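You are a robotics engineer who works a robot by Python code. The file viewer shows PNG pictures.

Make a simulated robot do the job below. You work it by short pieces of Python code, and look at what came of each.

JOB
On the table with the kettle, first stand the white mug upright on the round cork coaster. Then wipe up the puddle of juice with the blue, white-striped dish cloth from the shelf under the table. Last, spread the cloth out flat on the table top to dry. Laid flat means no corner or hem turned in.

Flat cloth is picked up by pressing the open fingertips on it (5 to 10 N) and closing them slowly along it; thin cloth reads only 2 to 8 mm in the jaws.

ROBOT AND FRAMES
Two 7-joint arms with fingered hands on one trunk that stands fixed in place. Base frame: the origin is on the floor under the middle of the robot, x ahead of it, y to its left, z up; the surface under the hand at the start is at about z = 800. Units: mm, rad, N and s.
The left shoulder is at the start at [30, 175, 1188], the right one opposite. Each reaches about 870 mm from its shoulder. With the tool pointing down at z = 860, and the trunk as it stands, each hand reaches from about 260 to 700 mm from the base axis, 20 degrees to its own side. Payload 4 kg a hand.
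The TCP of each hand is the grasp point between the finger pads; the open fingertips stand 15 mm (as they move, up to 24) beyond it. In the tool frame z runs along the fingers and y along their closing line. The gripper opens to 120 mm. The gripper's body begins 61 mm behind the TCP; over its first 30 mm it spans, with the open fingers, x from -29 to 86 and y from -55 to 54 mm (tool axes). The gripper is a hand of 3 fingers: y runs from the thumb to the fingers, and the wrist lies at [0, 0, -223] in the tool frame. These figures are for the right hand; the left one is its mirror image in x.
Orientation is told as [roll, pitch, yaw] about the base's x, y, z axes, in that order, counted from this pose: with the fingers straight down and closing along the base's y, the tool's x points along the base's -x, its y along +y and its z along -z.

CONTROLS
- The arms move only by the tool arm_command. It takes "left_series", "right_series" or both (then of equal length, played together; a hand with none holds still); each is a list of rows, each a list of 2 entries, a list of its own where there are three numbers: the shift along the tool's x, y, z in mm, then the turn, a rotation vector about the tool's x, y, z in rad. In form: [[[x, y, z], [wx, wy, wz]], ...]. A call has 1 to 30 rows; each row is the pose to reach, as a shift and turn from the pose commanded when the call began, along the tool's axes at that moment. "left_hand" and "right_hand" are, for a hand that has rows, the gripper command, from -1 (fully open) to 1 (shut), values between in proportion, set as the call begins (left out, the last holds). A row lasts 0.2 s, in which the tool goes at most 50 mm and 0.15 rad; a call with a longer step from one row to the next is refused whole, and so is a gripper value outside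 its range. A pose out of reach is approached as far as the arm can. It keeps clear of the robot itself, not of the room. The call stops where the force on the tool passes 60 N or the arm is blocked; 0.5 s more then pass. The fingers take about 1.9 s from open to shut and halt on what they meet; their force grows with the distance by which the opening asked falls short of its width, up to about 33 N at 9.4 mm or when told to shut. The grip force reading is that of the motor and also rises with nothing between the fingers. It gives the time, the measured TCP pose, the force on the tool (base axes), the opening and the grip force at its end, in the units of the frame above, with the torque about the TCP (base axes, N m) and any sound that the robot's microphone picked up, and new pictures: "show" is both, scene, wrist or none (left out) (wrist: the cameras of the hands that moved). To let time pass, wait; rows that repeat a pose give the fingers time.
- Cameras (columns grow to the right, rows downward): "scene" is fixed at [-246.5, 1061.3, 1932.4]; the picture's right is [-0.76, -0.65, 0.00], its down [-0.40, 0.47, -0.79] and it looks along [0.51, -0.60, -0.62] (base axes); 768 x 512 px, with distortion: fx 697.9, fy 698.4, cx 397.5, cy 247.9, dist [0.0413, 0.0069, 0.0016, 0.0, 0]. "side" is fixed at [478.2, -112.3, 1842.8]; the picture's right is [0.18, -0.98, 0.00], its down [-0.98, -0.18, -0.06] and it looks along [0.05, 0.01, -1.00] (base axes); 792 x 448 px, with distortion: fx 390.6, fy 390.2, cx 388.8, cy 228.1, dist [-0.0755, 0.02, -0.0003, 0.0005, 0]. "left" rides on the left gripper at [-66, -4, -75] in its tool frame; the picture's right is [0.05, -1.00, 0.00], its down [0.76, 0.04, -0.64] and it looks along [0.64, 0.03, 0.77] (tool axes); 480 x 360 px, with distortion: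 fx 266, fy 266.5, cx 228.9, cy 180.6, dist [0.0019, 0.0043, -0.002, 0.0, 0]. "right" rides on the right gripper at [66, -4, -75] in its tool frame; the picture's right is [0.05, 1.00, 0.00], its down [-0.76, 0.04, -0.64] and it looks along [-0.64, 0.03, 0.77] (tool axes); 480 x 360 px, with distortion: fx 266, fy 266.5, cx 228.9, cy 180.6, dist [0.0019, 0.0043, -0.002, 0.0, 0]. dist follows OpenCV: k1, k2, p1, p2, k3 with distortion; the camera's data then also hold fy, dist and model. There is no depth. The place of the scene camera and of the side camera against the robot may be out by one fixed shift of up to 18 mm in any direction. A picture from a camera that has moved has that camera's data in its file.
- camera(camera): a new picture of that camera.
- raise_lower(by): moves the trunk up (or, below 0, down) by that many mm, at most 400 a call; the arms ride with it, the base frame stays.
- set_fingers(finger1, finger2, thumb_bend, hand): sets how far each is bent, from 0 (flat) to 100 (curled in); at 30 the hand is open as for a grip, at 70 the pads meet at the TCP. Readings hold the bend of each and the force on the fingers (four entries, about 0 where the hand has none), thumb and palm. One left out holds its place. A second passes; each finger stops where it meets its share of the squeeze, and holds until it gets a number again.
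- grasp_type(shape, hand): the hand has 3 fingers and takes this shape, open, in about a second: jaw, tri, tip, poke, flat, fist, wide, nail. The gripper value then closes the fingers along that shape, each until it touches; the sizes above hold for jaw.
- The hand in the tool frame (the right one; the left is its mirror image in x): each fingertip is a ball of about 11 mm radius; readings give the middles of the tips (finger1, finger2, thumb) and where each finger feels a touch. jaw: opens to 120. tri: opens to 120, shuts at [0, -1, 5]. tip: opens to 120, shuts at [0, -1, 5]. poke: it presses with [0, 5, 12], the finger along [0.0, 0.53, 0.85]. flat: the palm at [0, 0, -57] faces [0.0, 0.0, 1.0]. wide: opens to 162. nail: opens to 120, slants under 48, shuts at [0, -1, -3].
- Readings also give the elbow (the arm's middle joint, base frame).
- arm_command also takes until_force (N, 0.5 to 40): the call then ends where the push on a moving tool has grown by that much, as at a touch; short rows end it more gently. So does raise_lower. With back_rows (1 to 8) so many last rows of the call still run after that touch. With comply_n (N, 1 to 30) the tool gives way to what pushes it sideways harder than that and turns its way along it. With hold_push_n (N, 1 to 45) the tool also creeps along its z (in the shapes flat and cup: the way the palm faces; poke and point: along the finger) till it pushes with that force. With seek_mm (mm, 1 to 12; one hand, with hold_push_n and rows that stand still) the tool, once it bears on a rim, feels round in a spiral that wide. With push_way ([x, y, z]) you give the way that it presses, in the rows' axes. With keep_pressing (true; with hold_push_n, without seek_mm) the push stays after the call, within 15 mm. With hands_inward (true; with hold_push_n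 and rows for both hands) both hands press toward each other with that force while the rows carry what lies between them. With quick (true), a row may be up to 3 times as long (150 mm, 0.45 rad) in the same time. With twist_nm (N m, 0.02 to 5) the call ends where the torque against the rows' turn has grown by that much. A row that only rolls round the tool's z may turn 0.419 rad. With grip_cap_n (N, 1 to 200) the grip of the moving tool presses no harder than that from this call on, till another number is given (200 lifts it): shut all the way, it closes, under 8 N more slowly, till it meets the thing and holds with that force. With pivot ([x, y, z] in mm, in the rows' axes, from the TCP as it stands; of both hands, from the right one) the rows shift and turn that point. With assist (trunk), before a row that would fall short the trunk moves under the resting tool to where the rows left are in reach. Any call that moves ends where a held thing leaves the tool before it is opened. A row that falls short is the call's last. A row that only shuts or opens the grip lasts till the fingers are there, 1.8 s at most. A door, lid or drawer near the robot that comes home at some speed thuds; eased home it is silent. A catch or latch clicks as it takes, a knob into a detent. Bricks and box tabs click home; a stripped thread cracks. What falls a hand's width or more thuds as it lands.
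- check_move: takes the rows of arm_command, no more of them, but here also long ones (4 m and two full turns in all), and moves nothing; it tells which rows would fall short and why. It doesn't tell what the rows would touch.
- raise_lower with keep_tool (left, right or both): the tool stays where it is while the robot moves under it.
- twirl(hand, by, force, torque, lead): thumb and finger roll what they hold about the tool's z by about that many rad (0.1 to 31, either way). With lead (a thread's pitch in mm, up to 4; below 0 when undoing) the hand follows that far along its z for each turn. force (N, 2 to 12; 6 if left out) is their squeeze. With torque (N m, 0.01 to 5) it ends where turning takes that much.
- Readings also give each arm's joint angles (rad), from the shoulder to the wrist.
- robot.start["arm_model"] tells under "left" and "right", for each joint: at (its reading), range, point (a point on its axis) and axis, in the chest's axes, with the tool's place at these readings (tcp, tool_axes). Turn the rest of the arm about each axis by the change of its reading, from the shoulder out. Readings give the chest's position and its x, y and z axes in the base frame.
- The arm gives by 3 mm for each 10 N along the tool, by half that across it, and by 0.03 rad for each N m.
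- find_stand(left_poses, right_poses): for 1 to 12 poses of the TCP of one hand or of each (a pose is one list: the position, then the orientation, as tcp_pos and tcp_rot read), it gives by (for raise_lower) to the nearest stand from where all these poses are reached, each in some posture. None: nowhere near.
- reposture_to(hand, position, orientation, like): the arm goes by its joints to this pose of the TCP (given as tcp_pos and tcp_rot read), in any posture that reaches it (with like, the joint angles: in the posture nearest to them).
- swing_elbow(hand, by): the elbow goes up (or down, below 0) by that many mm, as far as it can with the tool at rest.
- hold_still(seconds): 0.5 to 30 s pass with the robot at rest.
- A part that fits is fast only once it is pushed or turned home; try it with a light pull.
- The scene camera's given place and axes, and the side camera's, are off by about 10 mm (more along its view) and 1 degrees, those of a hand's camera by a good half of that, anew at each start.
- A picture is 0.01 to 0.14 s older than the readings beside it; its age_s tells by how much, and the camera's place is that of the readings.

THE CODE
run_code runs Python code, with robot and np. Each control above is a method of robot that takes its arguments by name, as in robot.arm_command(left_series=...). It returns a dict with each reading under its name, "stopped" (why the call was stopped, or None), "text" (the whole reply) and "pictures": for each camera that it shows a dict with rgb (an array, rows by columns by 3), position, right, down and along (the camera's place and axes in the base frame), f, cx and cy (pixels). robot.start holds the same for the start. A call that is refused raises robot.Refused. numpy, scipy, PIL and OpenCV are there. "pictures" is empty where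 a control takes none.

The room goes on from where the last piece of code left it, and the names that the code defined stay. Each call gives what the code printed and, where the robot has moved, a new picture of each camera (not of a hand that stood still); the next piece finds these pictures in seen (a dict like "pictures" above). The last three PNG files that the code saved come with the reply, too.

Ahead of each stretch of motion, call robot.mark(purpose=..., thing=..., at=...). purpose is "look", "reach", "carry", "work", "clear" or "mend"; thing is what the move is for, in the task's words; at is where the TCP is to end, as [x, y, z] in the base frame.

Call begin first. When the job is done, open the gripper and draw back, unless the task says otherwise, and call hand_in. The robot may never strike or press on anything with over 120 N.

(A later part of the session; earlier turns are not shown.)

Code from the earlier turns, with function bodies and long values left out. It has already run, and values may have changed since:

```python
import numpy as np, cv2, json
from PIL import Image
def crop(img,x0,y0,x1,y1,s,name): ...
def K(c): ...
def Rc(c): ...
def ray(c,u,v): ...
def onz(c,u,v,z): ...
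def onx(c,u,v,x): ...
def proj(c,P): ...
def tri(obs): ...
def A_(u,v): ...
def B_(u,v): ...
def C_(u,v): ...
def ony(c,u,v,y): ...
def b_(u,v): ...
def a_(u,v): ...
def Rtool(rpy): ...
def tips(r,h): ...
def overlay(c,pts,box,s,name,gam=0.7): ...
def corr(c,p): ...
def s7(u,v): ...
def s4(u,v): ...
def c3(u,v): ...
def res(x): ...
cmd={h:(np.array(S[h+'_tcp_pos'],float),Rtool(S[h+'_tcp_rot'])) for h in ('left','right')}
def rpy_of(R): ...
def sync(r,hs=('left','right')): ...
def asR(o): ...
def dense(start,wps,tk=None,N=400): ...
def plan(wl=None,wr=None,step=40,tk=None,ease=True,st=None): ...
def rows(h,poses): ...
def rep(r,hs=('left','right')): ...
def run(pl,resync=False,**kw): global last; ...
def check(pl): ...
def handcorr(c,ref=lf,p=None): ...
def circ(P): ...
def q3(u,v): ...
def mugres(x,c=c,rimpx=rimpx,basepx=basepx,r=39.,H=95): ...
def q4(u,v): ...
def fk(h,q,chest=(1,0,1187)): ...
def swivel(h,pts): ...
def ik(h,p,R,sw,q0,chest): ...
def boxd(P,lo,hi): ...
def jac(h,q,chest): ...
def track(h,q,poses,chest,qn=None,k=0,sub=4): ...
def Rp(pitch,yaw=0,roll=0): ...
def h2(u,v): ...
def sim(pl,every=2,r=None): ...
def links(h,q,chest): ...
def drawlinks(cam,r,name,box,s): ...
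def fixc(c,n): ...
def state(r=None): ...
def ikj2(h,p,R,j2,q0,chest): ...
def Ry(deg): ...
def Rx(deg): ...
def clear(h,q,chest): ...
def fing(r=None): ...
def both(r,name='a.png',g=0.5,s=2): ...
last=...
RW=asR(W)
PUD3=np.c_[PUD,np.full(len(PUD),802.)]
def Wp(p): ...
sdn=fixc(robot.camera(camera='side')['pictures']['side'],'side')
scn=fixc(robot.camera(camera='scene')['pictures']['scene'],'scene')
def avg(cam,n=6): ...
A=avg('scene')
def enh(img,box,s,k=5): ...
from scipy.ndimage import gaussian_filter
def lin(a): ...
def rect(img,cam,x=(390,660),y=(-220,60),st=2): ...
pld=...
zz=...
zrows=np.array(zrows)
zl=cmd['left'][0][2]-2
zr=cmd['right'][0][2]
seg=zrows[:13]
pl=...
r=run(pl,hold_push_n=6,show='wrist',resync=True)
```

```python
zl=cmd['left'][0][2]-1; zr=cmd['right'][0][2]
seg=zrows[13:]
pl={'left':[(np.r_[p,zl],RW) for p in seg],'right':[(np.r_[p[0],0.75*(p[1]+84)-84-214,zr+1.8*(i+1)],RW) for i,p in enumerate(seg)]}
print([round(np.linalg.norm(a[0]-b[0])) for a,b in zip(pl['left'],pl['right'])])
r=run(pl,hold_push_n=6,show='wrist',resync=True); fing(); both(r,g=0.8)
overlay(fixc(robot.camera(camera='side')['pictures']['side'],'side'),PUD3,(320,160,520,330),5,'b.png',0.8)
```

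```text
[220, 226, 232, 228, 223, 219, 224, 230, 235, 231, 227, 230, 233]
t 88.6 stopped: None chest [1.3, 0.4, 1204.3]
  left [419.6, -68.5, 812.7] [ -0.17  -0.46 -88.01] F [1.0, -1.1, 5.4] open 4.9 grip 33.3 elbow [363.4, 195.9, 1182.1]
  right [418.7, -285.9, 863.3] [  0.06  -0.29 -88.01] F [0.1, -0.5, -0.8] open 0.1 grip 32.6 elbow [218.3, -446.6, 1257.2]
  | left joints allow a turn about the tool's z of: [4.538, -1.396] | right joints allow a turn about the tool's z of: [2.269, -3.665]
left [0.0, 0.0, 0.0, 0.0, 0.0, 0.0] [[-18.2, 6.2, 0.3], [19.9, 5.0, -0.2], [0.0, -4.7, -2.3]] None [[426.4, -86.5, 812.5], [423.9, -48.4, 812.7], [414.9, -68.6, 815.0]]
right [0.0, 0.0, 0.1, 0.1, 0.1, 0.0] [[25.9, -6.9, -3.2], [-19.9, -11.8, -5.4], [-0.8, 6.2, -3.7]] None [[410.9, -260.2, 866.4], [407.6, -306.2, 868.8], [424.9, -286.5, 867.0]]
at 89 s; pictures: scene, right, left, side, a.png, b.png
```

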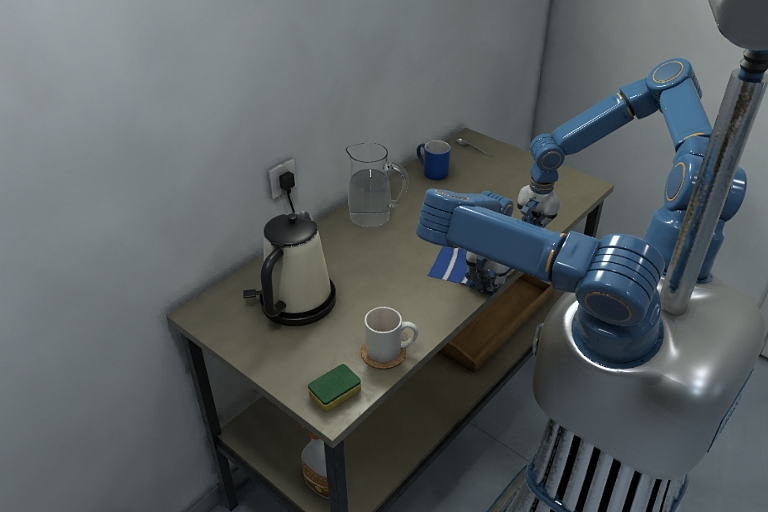

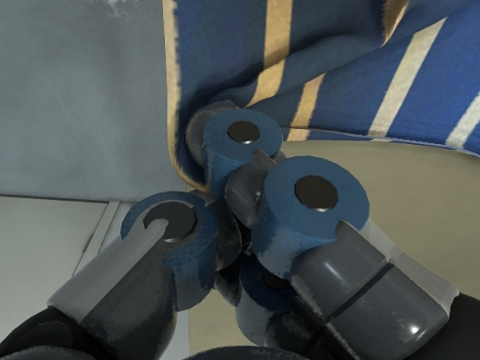

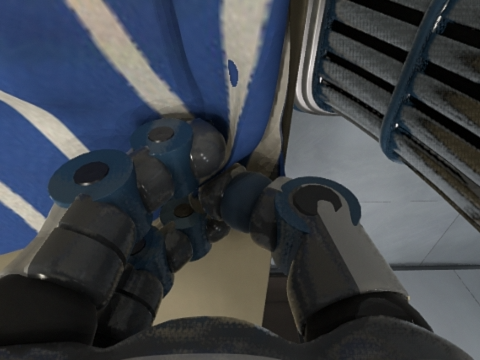

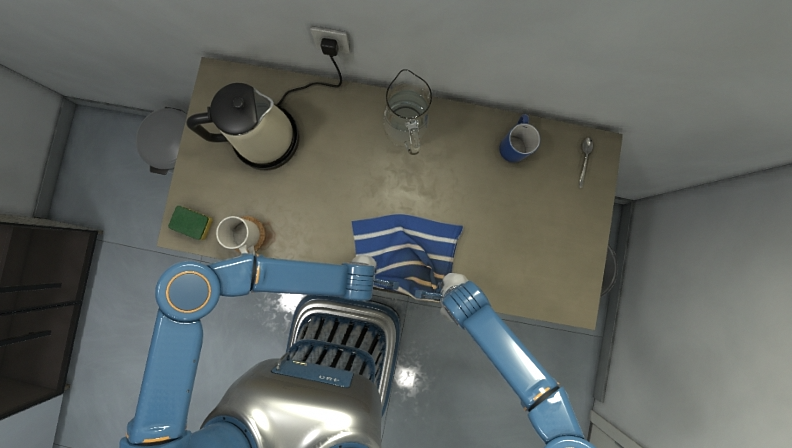

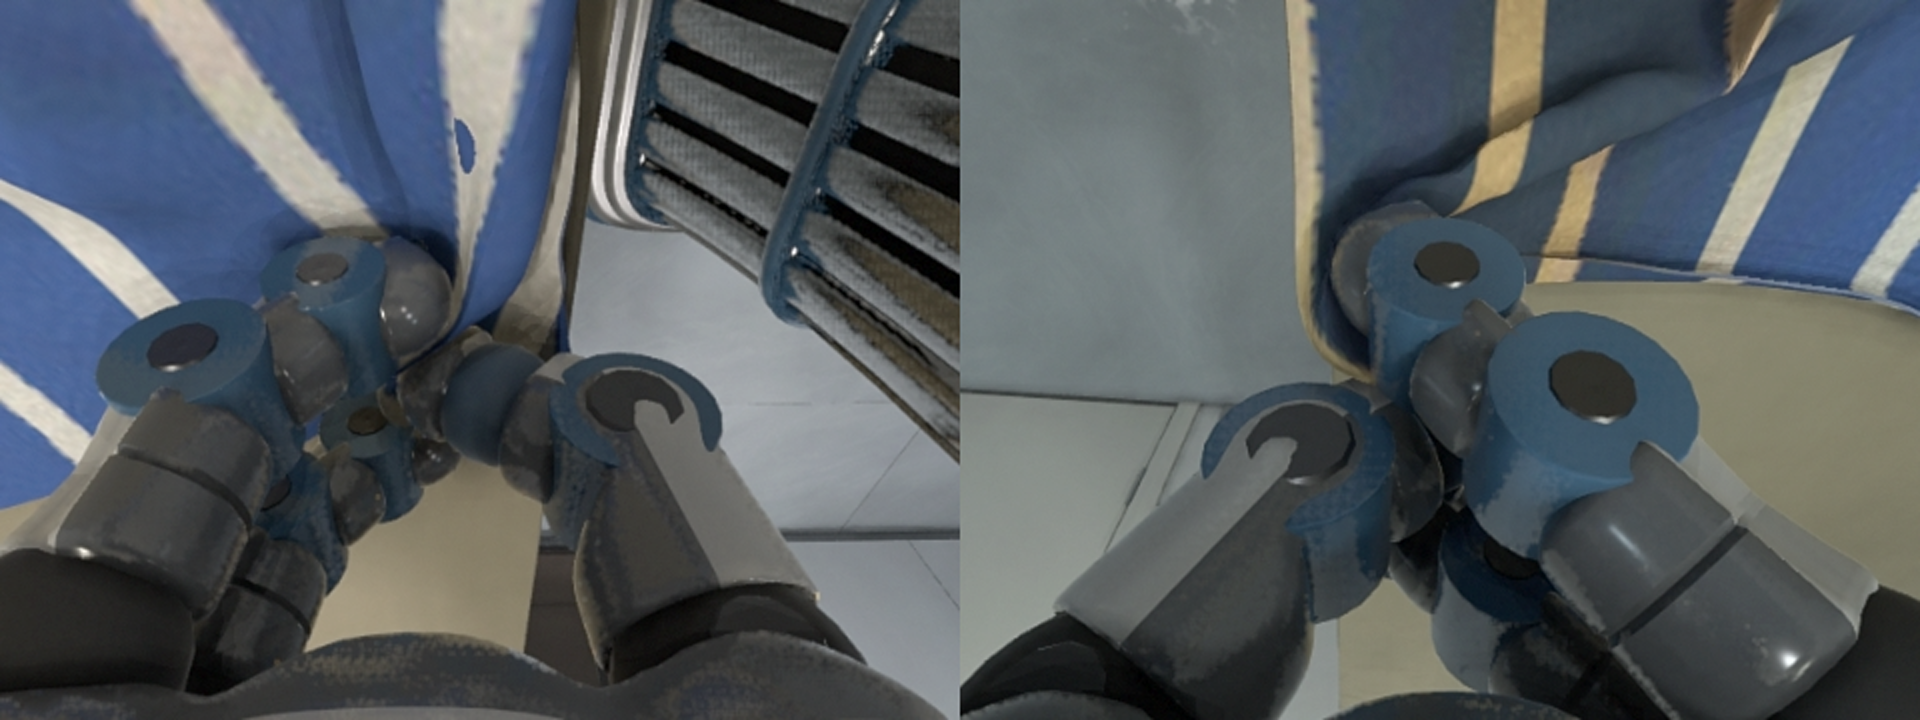

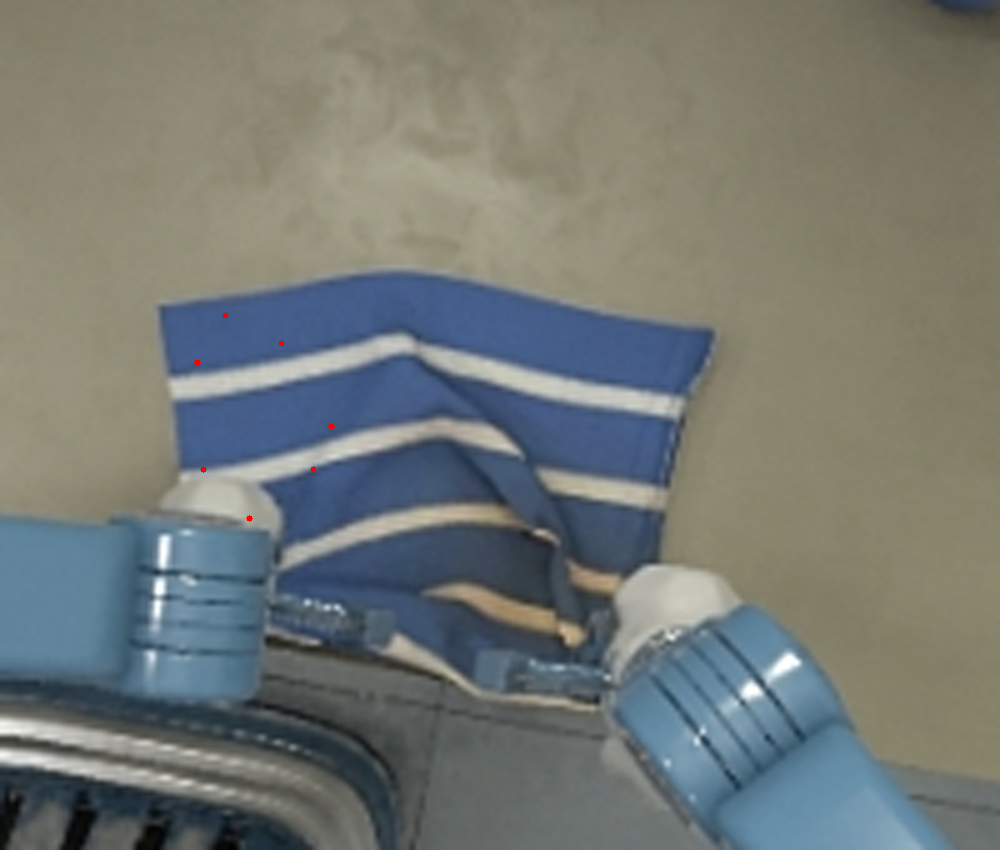

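```python
robot.mark(purpose='carry',thing='dish cloth',at=[700,-8,1062])
pl=plan(wl=[((450,-55,880),Wp(-3)),((530,-30,980),Wp(-12)),((620,-14,1052),Wp(-22)),((700,-8,1062),Wp(-28))],
        wr=[((450,-288,895),Wp(-3)),((530,-268,982),Wp(-12)),((620,-254,1052),Wp(-22)),((700,-250,1062),Wp(-28))],step=22)
Q=sim(pl,every=30);c_=check(pl)
r=run(pl,show='wrist'); fing(); both(r,g=0.8)
```

```text
left
    [ 700.   -8. 1062.] err 0 [ 0.05  1.28  0.91  1.   -1.57  1.14  0.94] sw 68 [ 357.  188. 1278.] [436. 405. 434. 419. 291.]
right
    [ 700. -250. 1062.] err 0 [ 0.57  1.1   1.03  1.18 -1.48  1.02  0.49] sw 70 [ 304. -351. 1282.] [453. 416. 438. 418. 291.]
every row is in reach
left fingertips at the last pose, as now bent (base frame): [[706.0, -28.0, 1063.0], [703.0, 11.0, 1063.0], [695.0, -10.0, 1061.0]]
right fingertips at the last pose, as now bent (base frame): [[692.0, -226.0, 1062.0], [689.0, -272.0, 1062.0], [704.0, -252.0, 1069.0]]
t 94.1 stopped: None chest [0.0, -0.8, 1205.1]
  left [699.9, -10.3, 1060.6] [ 28.13  -0.34 -88.29] F [0.3, -0.2, -0.2] open 4.1 grip 32.7 elbow [357.7, 185.8, 1279.7]
  right [700.6, -251.9, 1063.3] [ 28.19  -0.57 -88.12] F [-0.1, 0.4, 0.4] open 0.1 grip 32.7 elbow [302.1, -354.3, 1281.5]
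  | left joints allow a turn about the tool's z of: [3.84, -2.094] | right joints allow a turn about the tool's z of: [2.443, -3.491]
left [0.1, 0.0, 0.1, 0.0, 0.0, 0.0] [[-18.8, 4.6, 0.0], [19.9, 5.0, -0.2], [0.0, -4.7, -2.3]] None [[704.5, -29.0, 1062.9], [703.6, 9.7, 1063.0], [694.7, -10.5, 1060.4]]
right [0.0, 0.0, 0.1, 0.0, 0.1, 0.0] [[25.9, -6.9, -3.2], [-19.9, -11.8, -5.4], [-0.2, 6.5, -4.7]] None [[692.2, -226.3, 1062.6], [688.3, -272.2, 1062.7], [704.1, -251.9, 1070.5]]
at 94 s; pictures: scene, right, left, side, a.png
```

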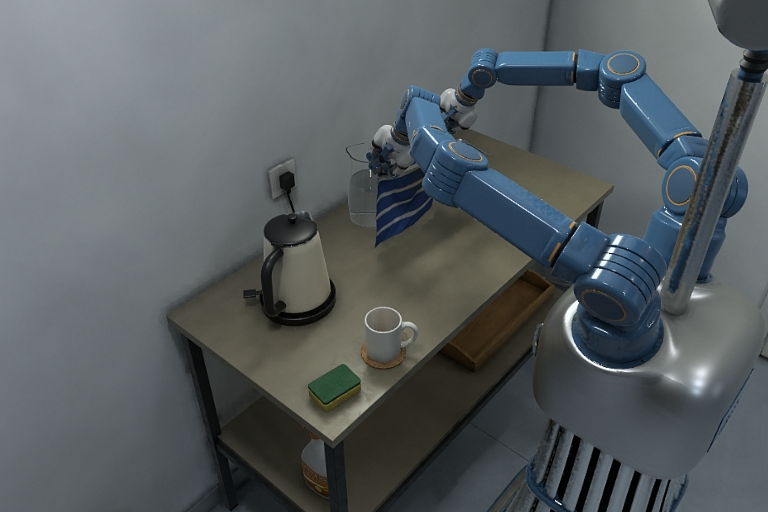

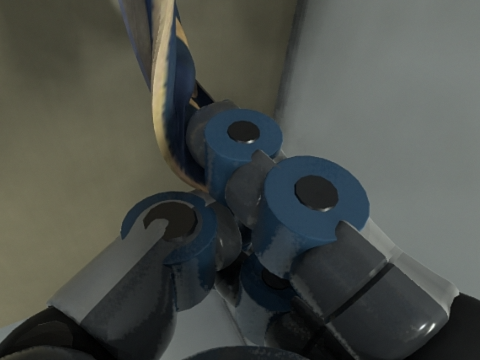

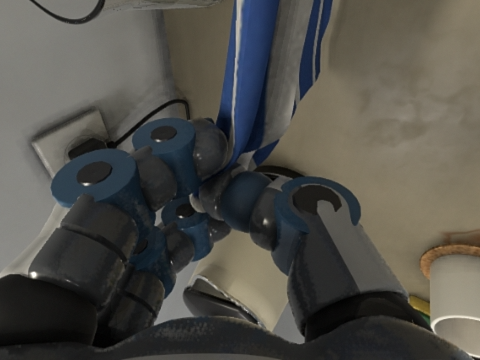

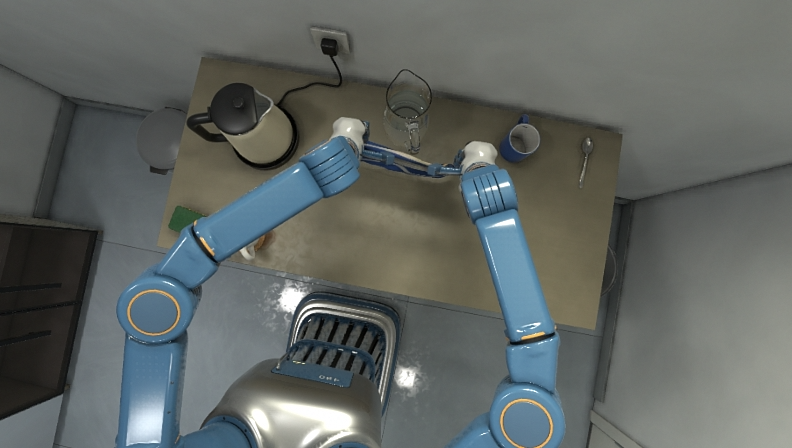

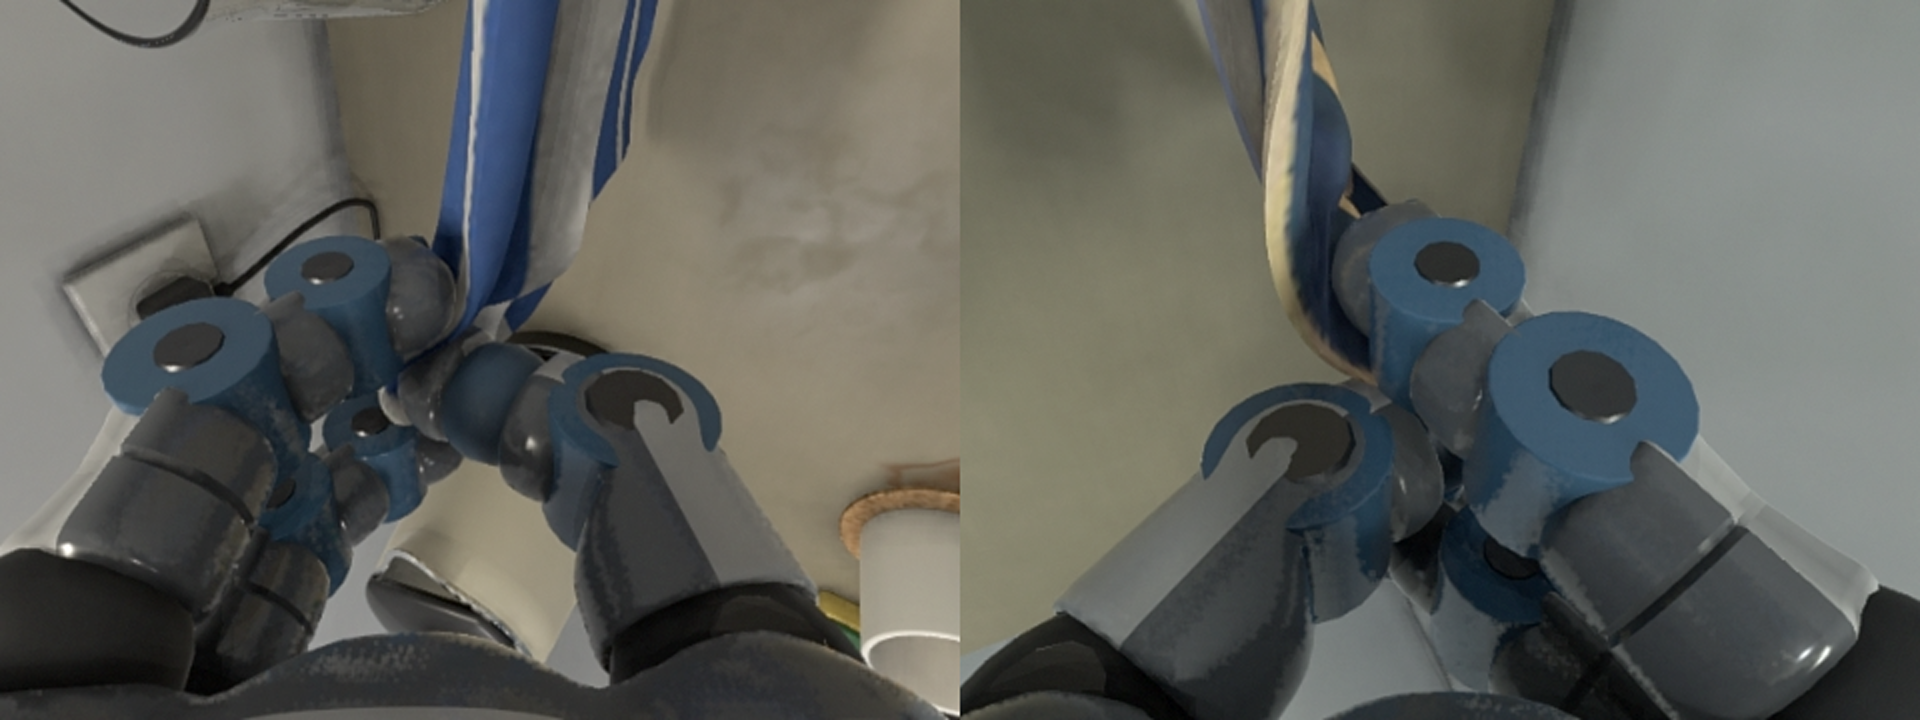

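```python
A2=avg('scene',4); B2=avg('side',3)
def odmap(im,cam):
    Rr,X,Y=rect(im,cam);L_=lin(np.clip(Rr,1,255));od=np.log(L_[...,0]/L_[...,2])
    bg=((X<620)&(X>410))&((Y>10)|(Y<-160))&(Y>-185)
    co=np.linalg.lstsq(np.c_[np.ones(bg.sum()),X[bg],Y[bg]],od[bg],rcond=None)[0]
    od=od-(co[0]+co[1]*X+co[2]*Y);m=(X<600)&(X>415)&(Y<0)&(Y>-150)
    return od,od[m].sum()*4
o1,s1=odmap(A,scn);o2,s2=odmap(A2,scn);print(s1,s2)
Image.fromarray(cv2.resize(np.clip(np.hstack([gaussian_filter(o1,1),gaussian_filter(o2,1)])*1500+100,0,255).astype(np.uint8),None,fx=4,fy=4)).save('a.png')
c=dict(sdn);c['rgb']=B2.astype(np.uint8);overlay(c,PUD3,(330,110,510,290),6,'b.png',0.8)
c=dict(scn);c['rgb']=A2.astype(np.uint8);overlay(c,[],(335,110,535,310),5,'c.png',0.7)
```

```text
783.7719067688537 -119.5184315091304
at 95 s; pictures: a.png, b.png, c.png
```

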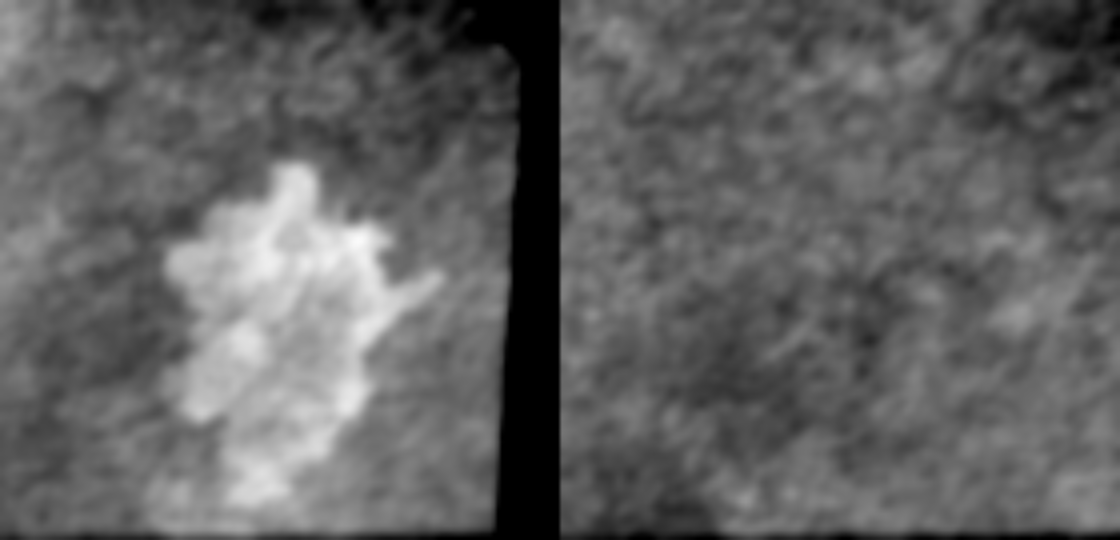

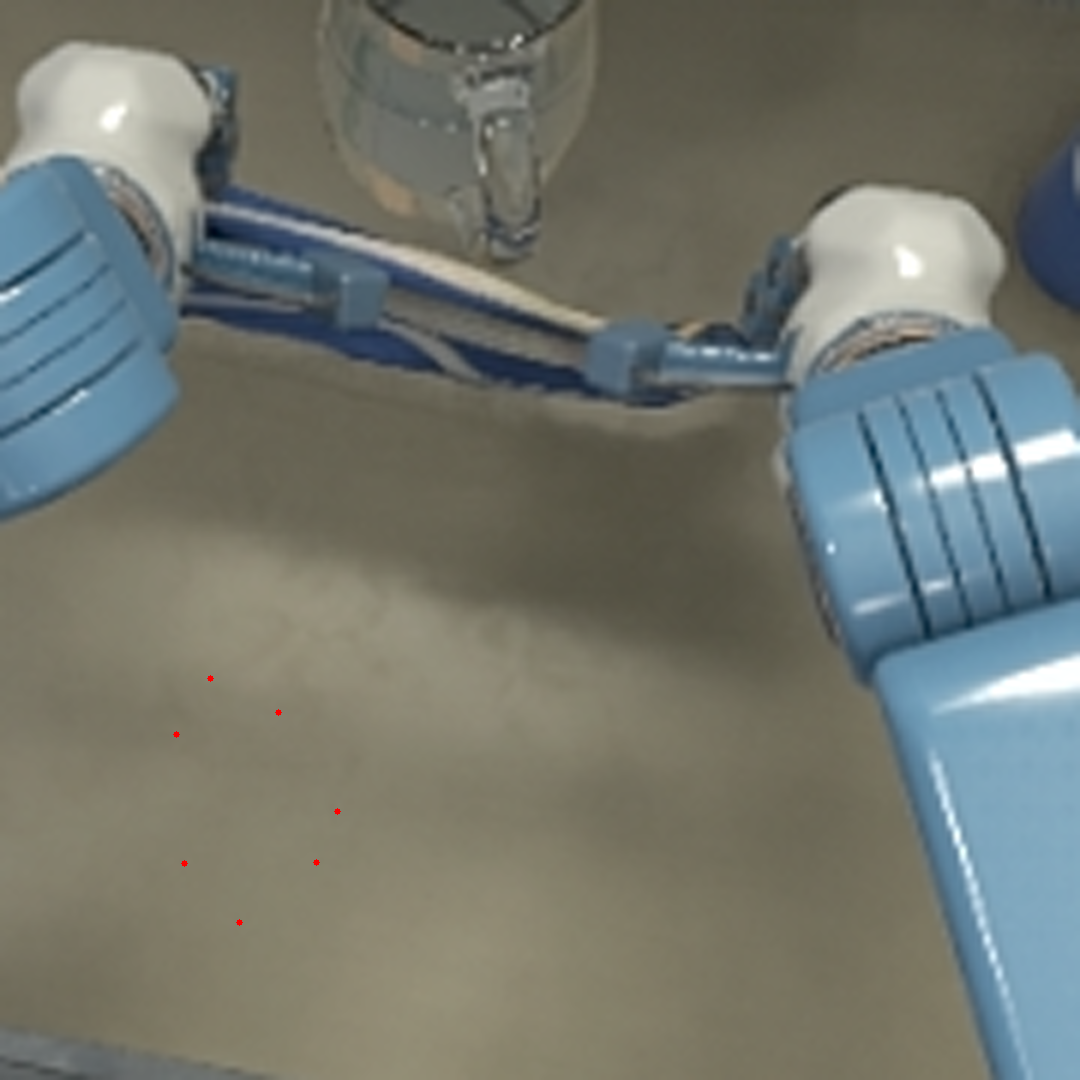

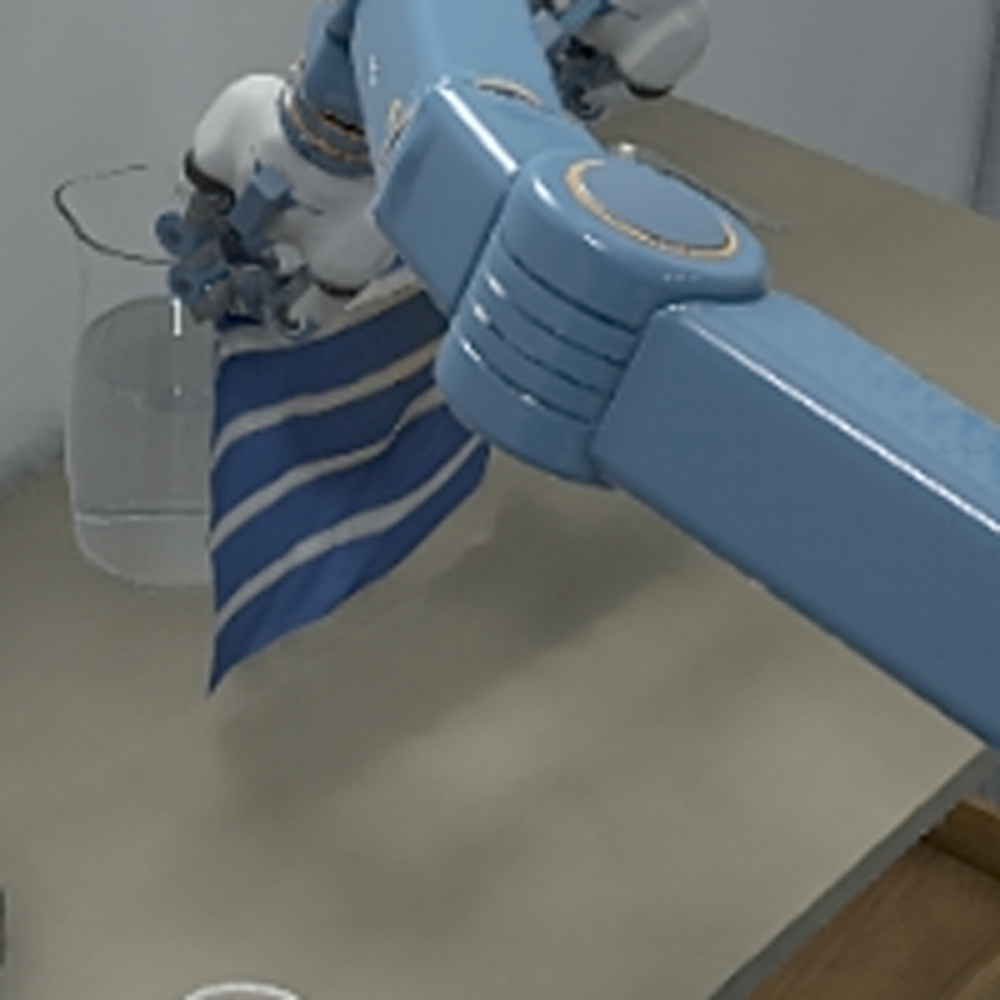

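```python
robot.mark(purpose='work',thing='dish cloth',at=[500,22,856])
wp=[(712,-10,1044,-28),(690,-6,1018,-26),(650,1,985,-21),(590,11,926,-10),(535,19,877,6),(498,22,858,22)]
pl=plan(wl=[((x,y,z),Wp(p)) for x,y,z,p in wp],wr=[((x,y-243,z),Wp(p)) for x,y,z,p in wp],step=18)
print(len(pl['left']));Q=sim(pl,every=6);c_=check(pl)
if 'every row is in reach' in c_['text']:
    r=run(pl,show='wrist'); fing(); both(r,g=0.8)
    overlay(fixc(robot.camera(camera='side')['pictures']['side'],'side'),[],(300,130,500,300),5,'b.png',0.8)
```

```text
23
left
    [661.  -1. 994.] err 0 [ 0.13  1.32  0.88  1.16 -1.59  1.11  1.03] sw 68 [ 358.  211. 1257.] [422. 385. 403. 360. 226.]
    [588.  11. 924.] err 0 [ 0.23  1.36  0.86  1.32 -1.5   1.16  1.06] sw 69 [ 357.  235. 1232.] [404. 360. 366. 303. 161.]
    [528.  20. 872.] err 0 [ 0.26  1.48  0.87  1.22 -1.32  1.32  0.93] sw 72 [ 359.  231. 1192.] [372. 320. 320. 252. 110.]
    [498.  22. 858.] err 0 [ 0.23  1.58  0.88  1.05 -1.19  1.49  0.81] sw 75 [ 360.  213. 1165.] [350. 293. 292. 224.  90.]
right
    [ 661. -244.  994.] err 0 [ 0.62  1.14  0.96  1.31 -1.51  1.    0.58] sw 68 [ 299. -365. 1264.] [443. 400. 407. 360. 226.]
    [ 588. -232.  924.] err 0 [ 0.66  1.18  0.9   1.44 -1.46  1.08  0.64] sw 67 [ 296. -374. 1245.] [431. 382. 374. 303. 161.]
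    [ 528. -223.  872.] err 0 [ 0.63  1.3   0.85  1.35 -1.31  1.28  0.55] sw 67 [ 309. -359. 1210.] [402. 346. 334. 253. 110.]
    [ 498. -221.  858.] err 0 [ 0.58  1.39  0.82  1.18 -1.2   1.48  0.46] sw 68 [ 322. -338. 1186.] [380. 320. 308. 224.  90.]
every row is in reach
left fingertips at the last pose, as now bent (base frame): [[503.0, 3.0, 854.0], [502.0, 42.0, 855.0], [495.0, 22.0, 861.0]]
right fingertips at the last pose, as now bent (base frame): [[492.0, -195.0, 865.0], [491.0, -241.0, 867.0], [507.0, -221.0, 860.0]]
t 100.2 stopped: None chest [0.8, -0.2, 1197.3]
  left [497.4, 21.2, 857.3] [-21.89   1.15 -88.41] F [-0.2, 0.5, 0.6] open 4.1 grip 32.8 elbow [362.0, 214.5, 1165.3]
  right [498.4, -220.6, 859.5] [-22.06   1.2  -88.52] F [-0.4, -0.2, -0.2] open 0.1 grip 33.0 elbow [323.8, -335.7, 1188.3]
  | left joints allow a turn about the tool's z of: [3.84, -2.269] | right joints allow a turn about the tool's z of: [2.618, -3.491]
left [0.0, 0.1, 0.0, 0.0, 0.1, 0.0] [[-18.8, 4.6, 0.0], [19.7, 3.4, 0.1], [0.0, -4.7, -2.3]] None [[502.2, 2.6, 855.2], [500.0, 41.0, 856.3], [493.9, 21.0, 861.2]]
right [0.0, 0.0, 0.0, 0.0, 0.1, 0.1] [[26.0, -8.3, -3.5], [-19.9, -11.8, -5.4], [0.0, 6.0, -3.7]] None [[491.4, -194.9, 866.4], [490.0, -240.9, 868.5], [505.3, -220.4, 860.7]]
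at 100 s; pictures: scene, right, left, side, a.png, b.png
```

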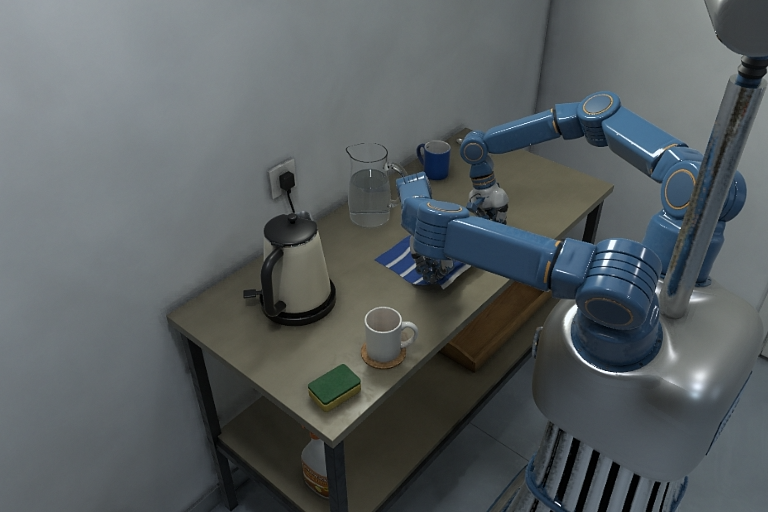

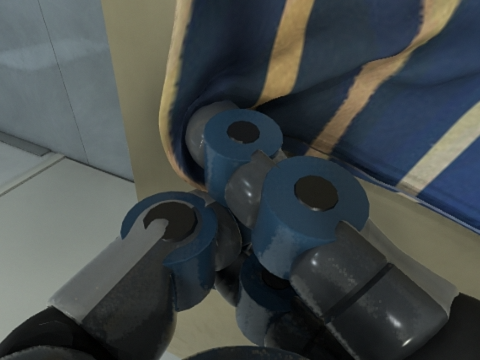

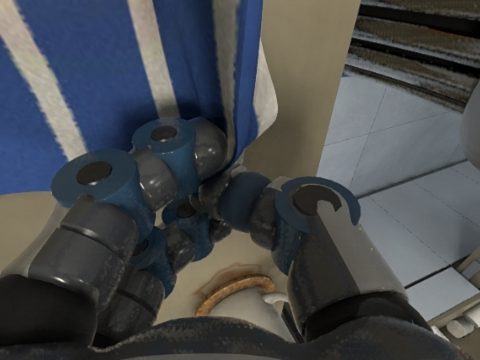

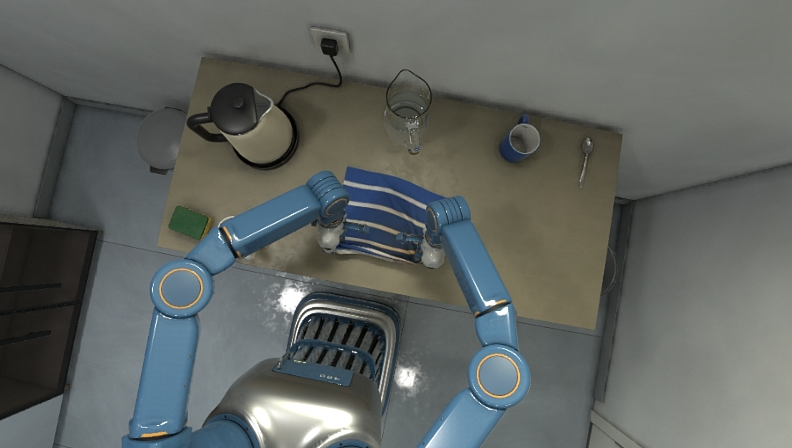

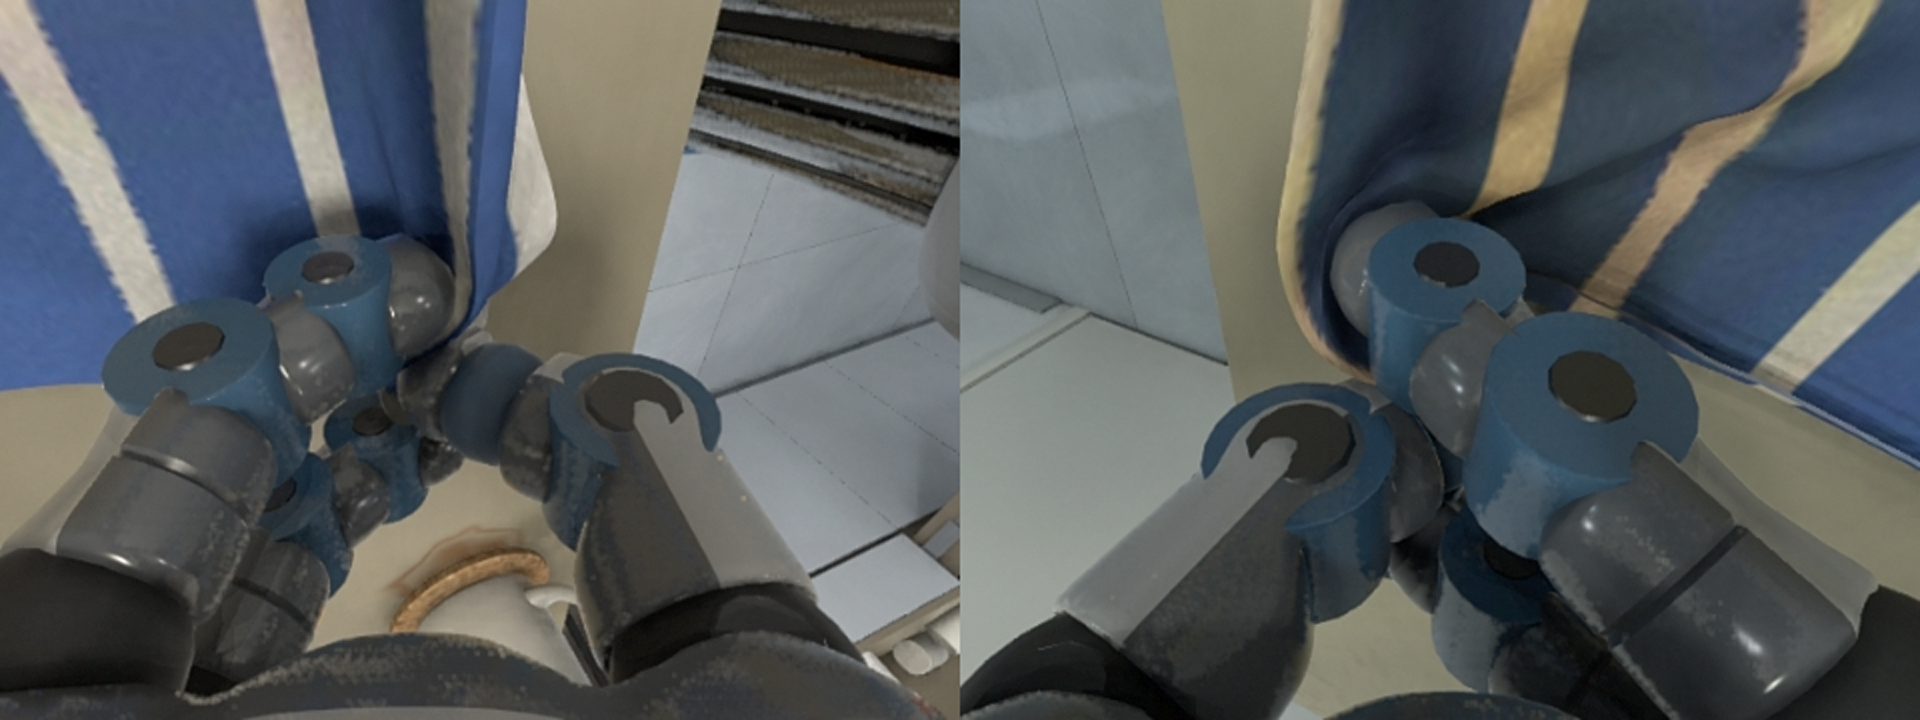

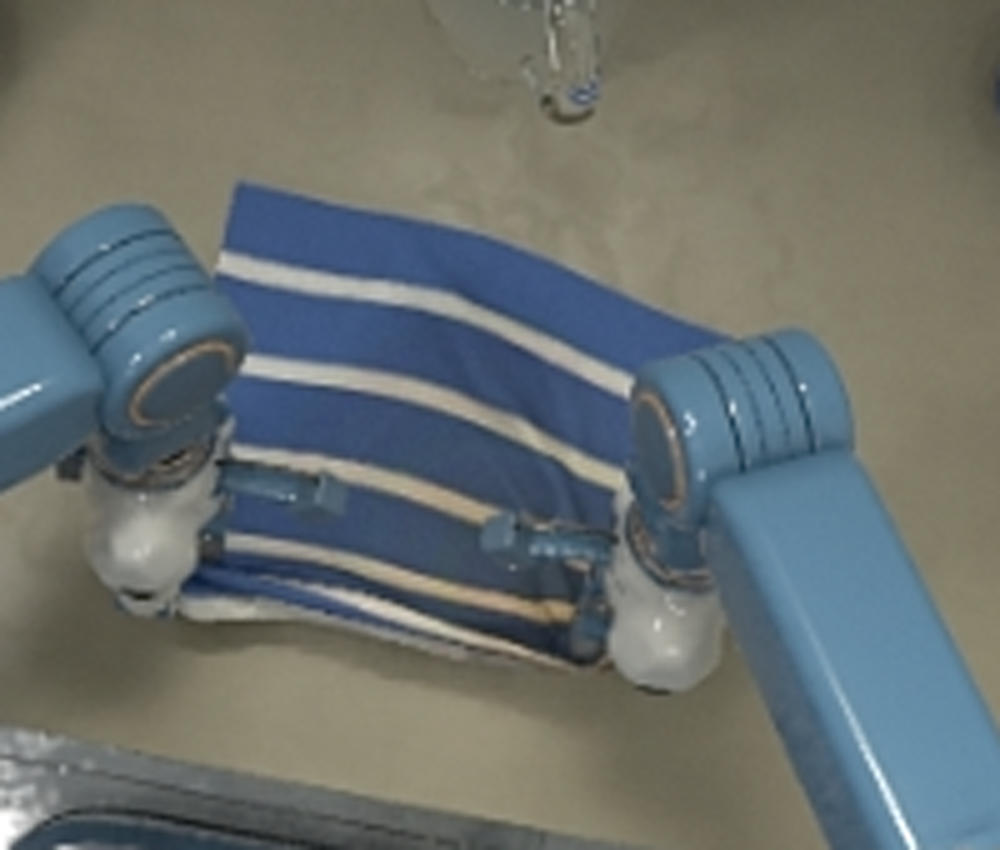

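```python
rr=dict(seen['right']); rr['rgb']=avg('right',3).astype(np.uint8)
overlay(rr,[],(250,60,480,260),5,'a.png',0.6)
sdn=fixc(seen['side'],'side')
print('far edge',[onz(sdn,300+(u+.5)/5-.5,130+(v+.5)/5-.5,803)[:2] for u,v in ((240,183),(480,235),(730,340))])
print('right side',[onz(rr,u,v,803)[:2] for u,v in ((400,190),(440,213),(478,232))])
```

```text
far edge [array([694.22,  30.06]), array([ 690.58, -101.42]), array([ 660.21, -242.71])]
right side [array([ 571.06, -237.94]), array([ 592.58, -244.51]), array([ 611.63, -249.02])]
at 100 s; pictures: a.png
```

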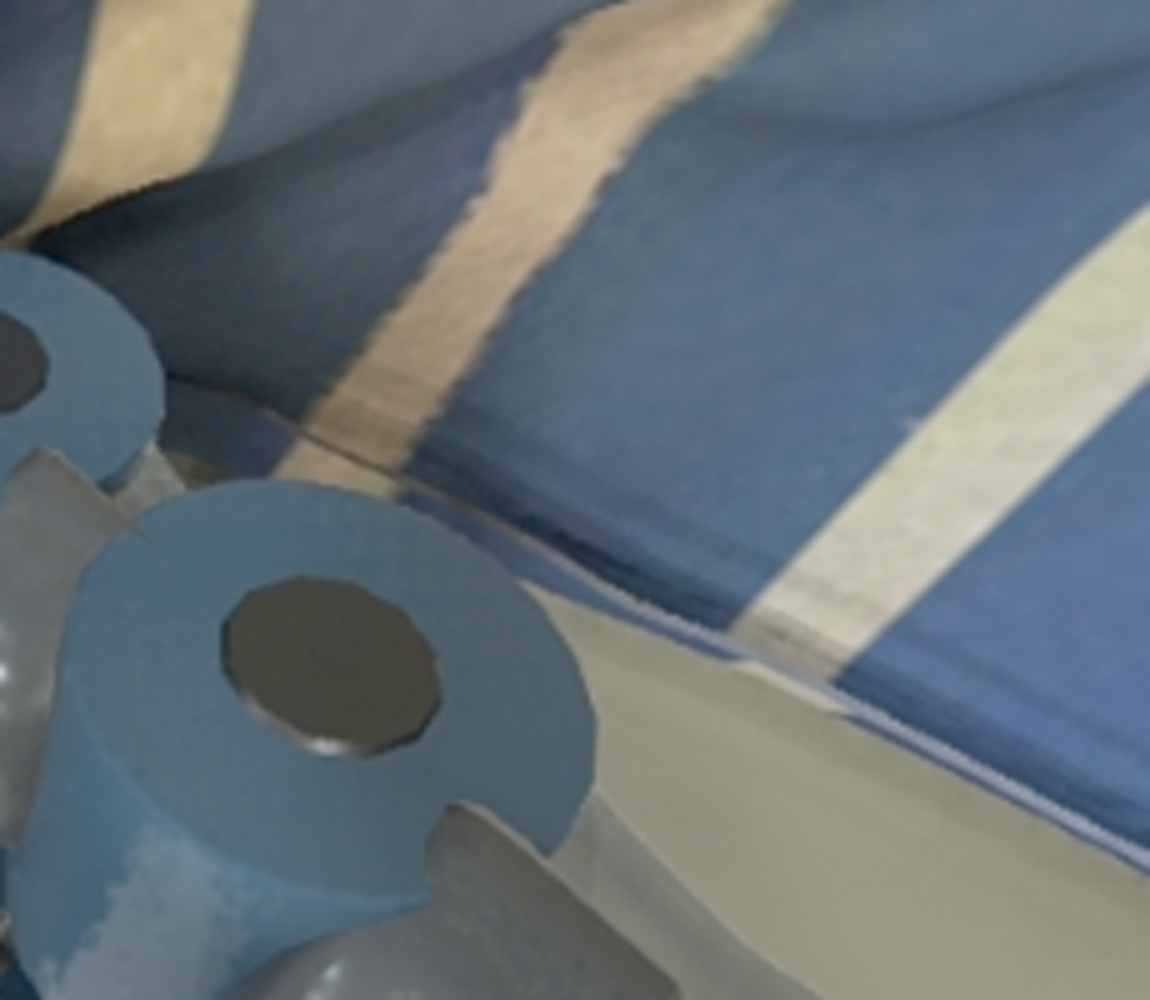

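```python
robot.mark(purpose='work',thing='dish cloth',at=[524,22,816])
wp=[(504,847,20),(515,831,12),(525,817,3)]
pl=plan(wl=[((x,22,z),Wp(p)) for x,z,p in wp],wr=[((x,-222,z-1),Wp(p)) for x,z,p in wp],step=18)
r=run(pl,show='wrist'); fing(); both(r,g=0.8)
overlay(fixc(robot.camera(camera='side')['pictures']['side'],'side'),[],(300,130,500,300),5,'b.png',0.8)
```

```text
t 102.3 stopped: None chest [-0.4, -1.1, 1193.6]
  left [524.4, 22.0, 815.3] [ -3.09   0.63 -88.06] F [-0.1, 0.0, -0.2] open 4.1 grip 33.2 elbow [357.4, 238.1, 1169.7]
  right [525.8, -220.8, 816.1] [ -2.86   0.46 -88.24] F [0.6, -0.5, 0.3] open 0.1 grip 32.8 elbow [307.1, -366.0, 1185.9]
  | left joints allow a turn about the tool's z of: [4.014, -1.92] | right joints allow a turn about the tool's z of: [2.443, -3.491]
left [0.1, 0.1, 0.0, 0.0, 0.0, 0.1] [[-18.8, 4.6, 0.0], [19.7, 3.4, 0.1], [0.0, -4.7, -2.3]] None [[529.6, 3.4, 814.8], [527.1, 41.8, 815.2], [519.8, 21.8, 817.9]]
right [0.1, 0.0, 0.0, 0.1, 0.0, 0.0] [[26.0, -8.3, -3.5], [-19.9, -11.8, -5.4], [0.0, 6.0, -3.7]] None [[516.9, -195.1, 820.2], [514.9, -241.1, 821.9], [532.0, -220.6, 819.5]]
at 103 s; pictures: scene, right, left, side, a.png, b.png
```

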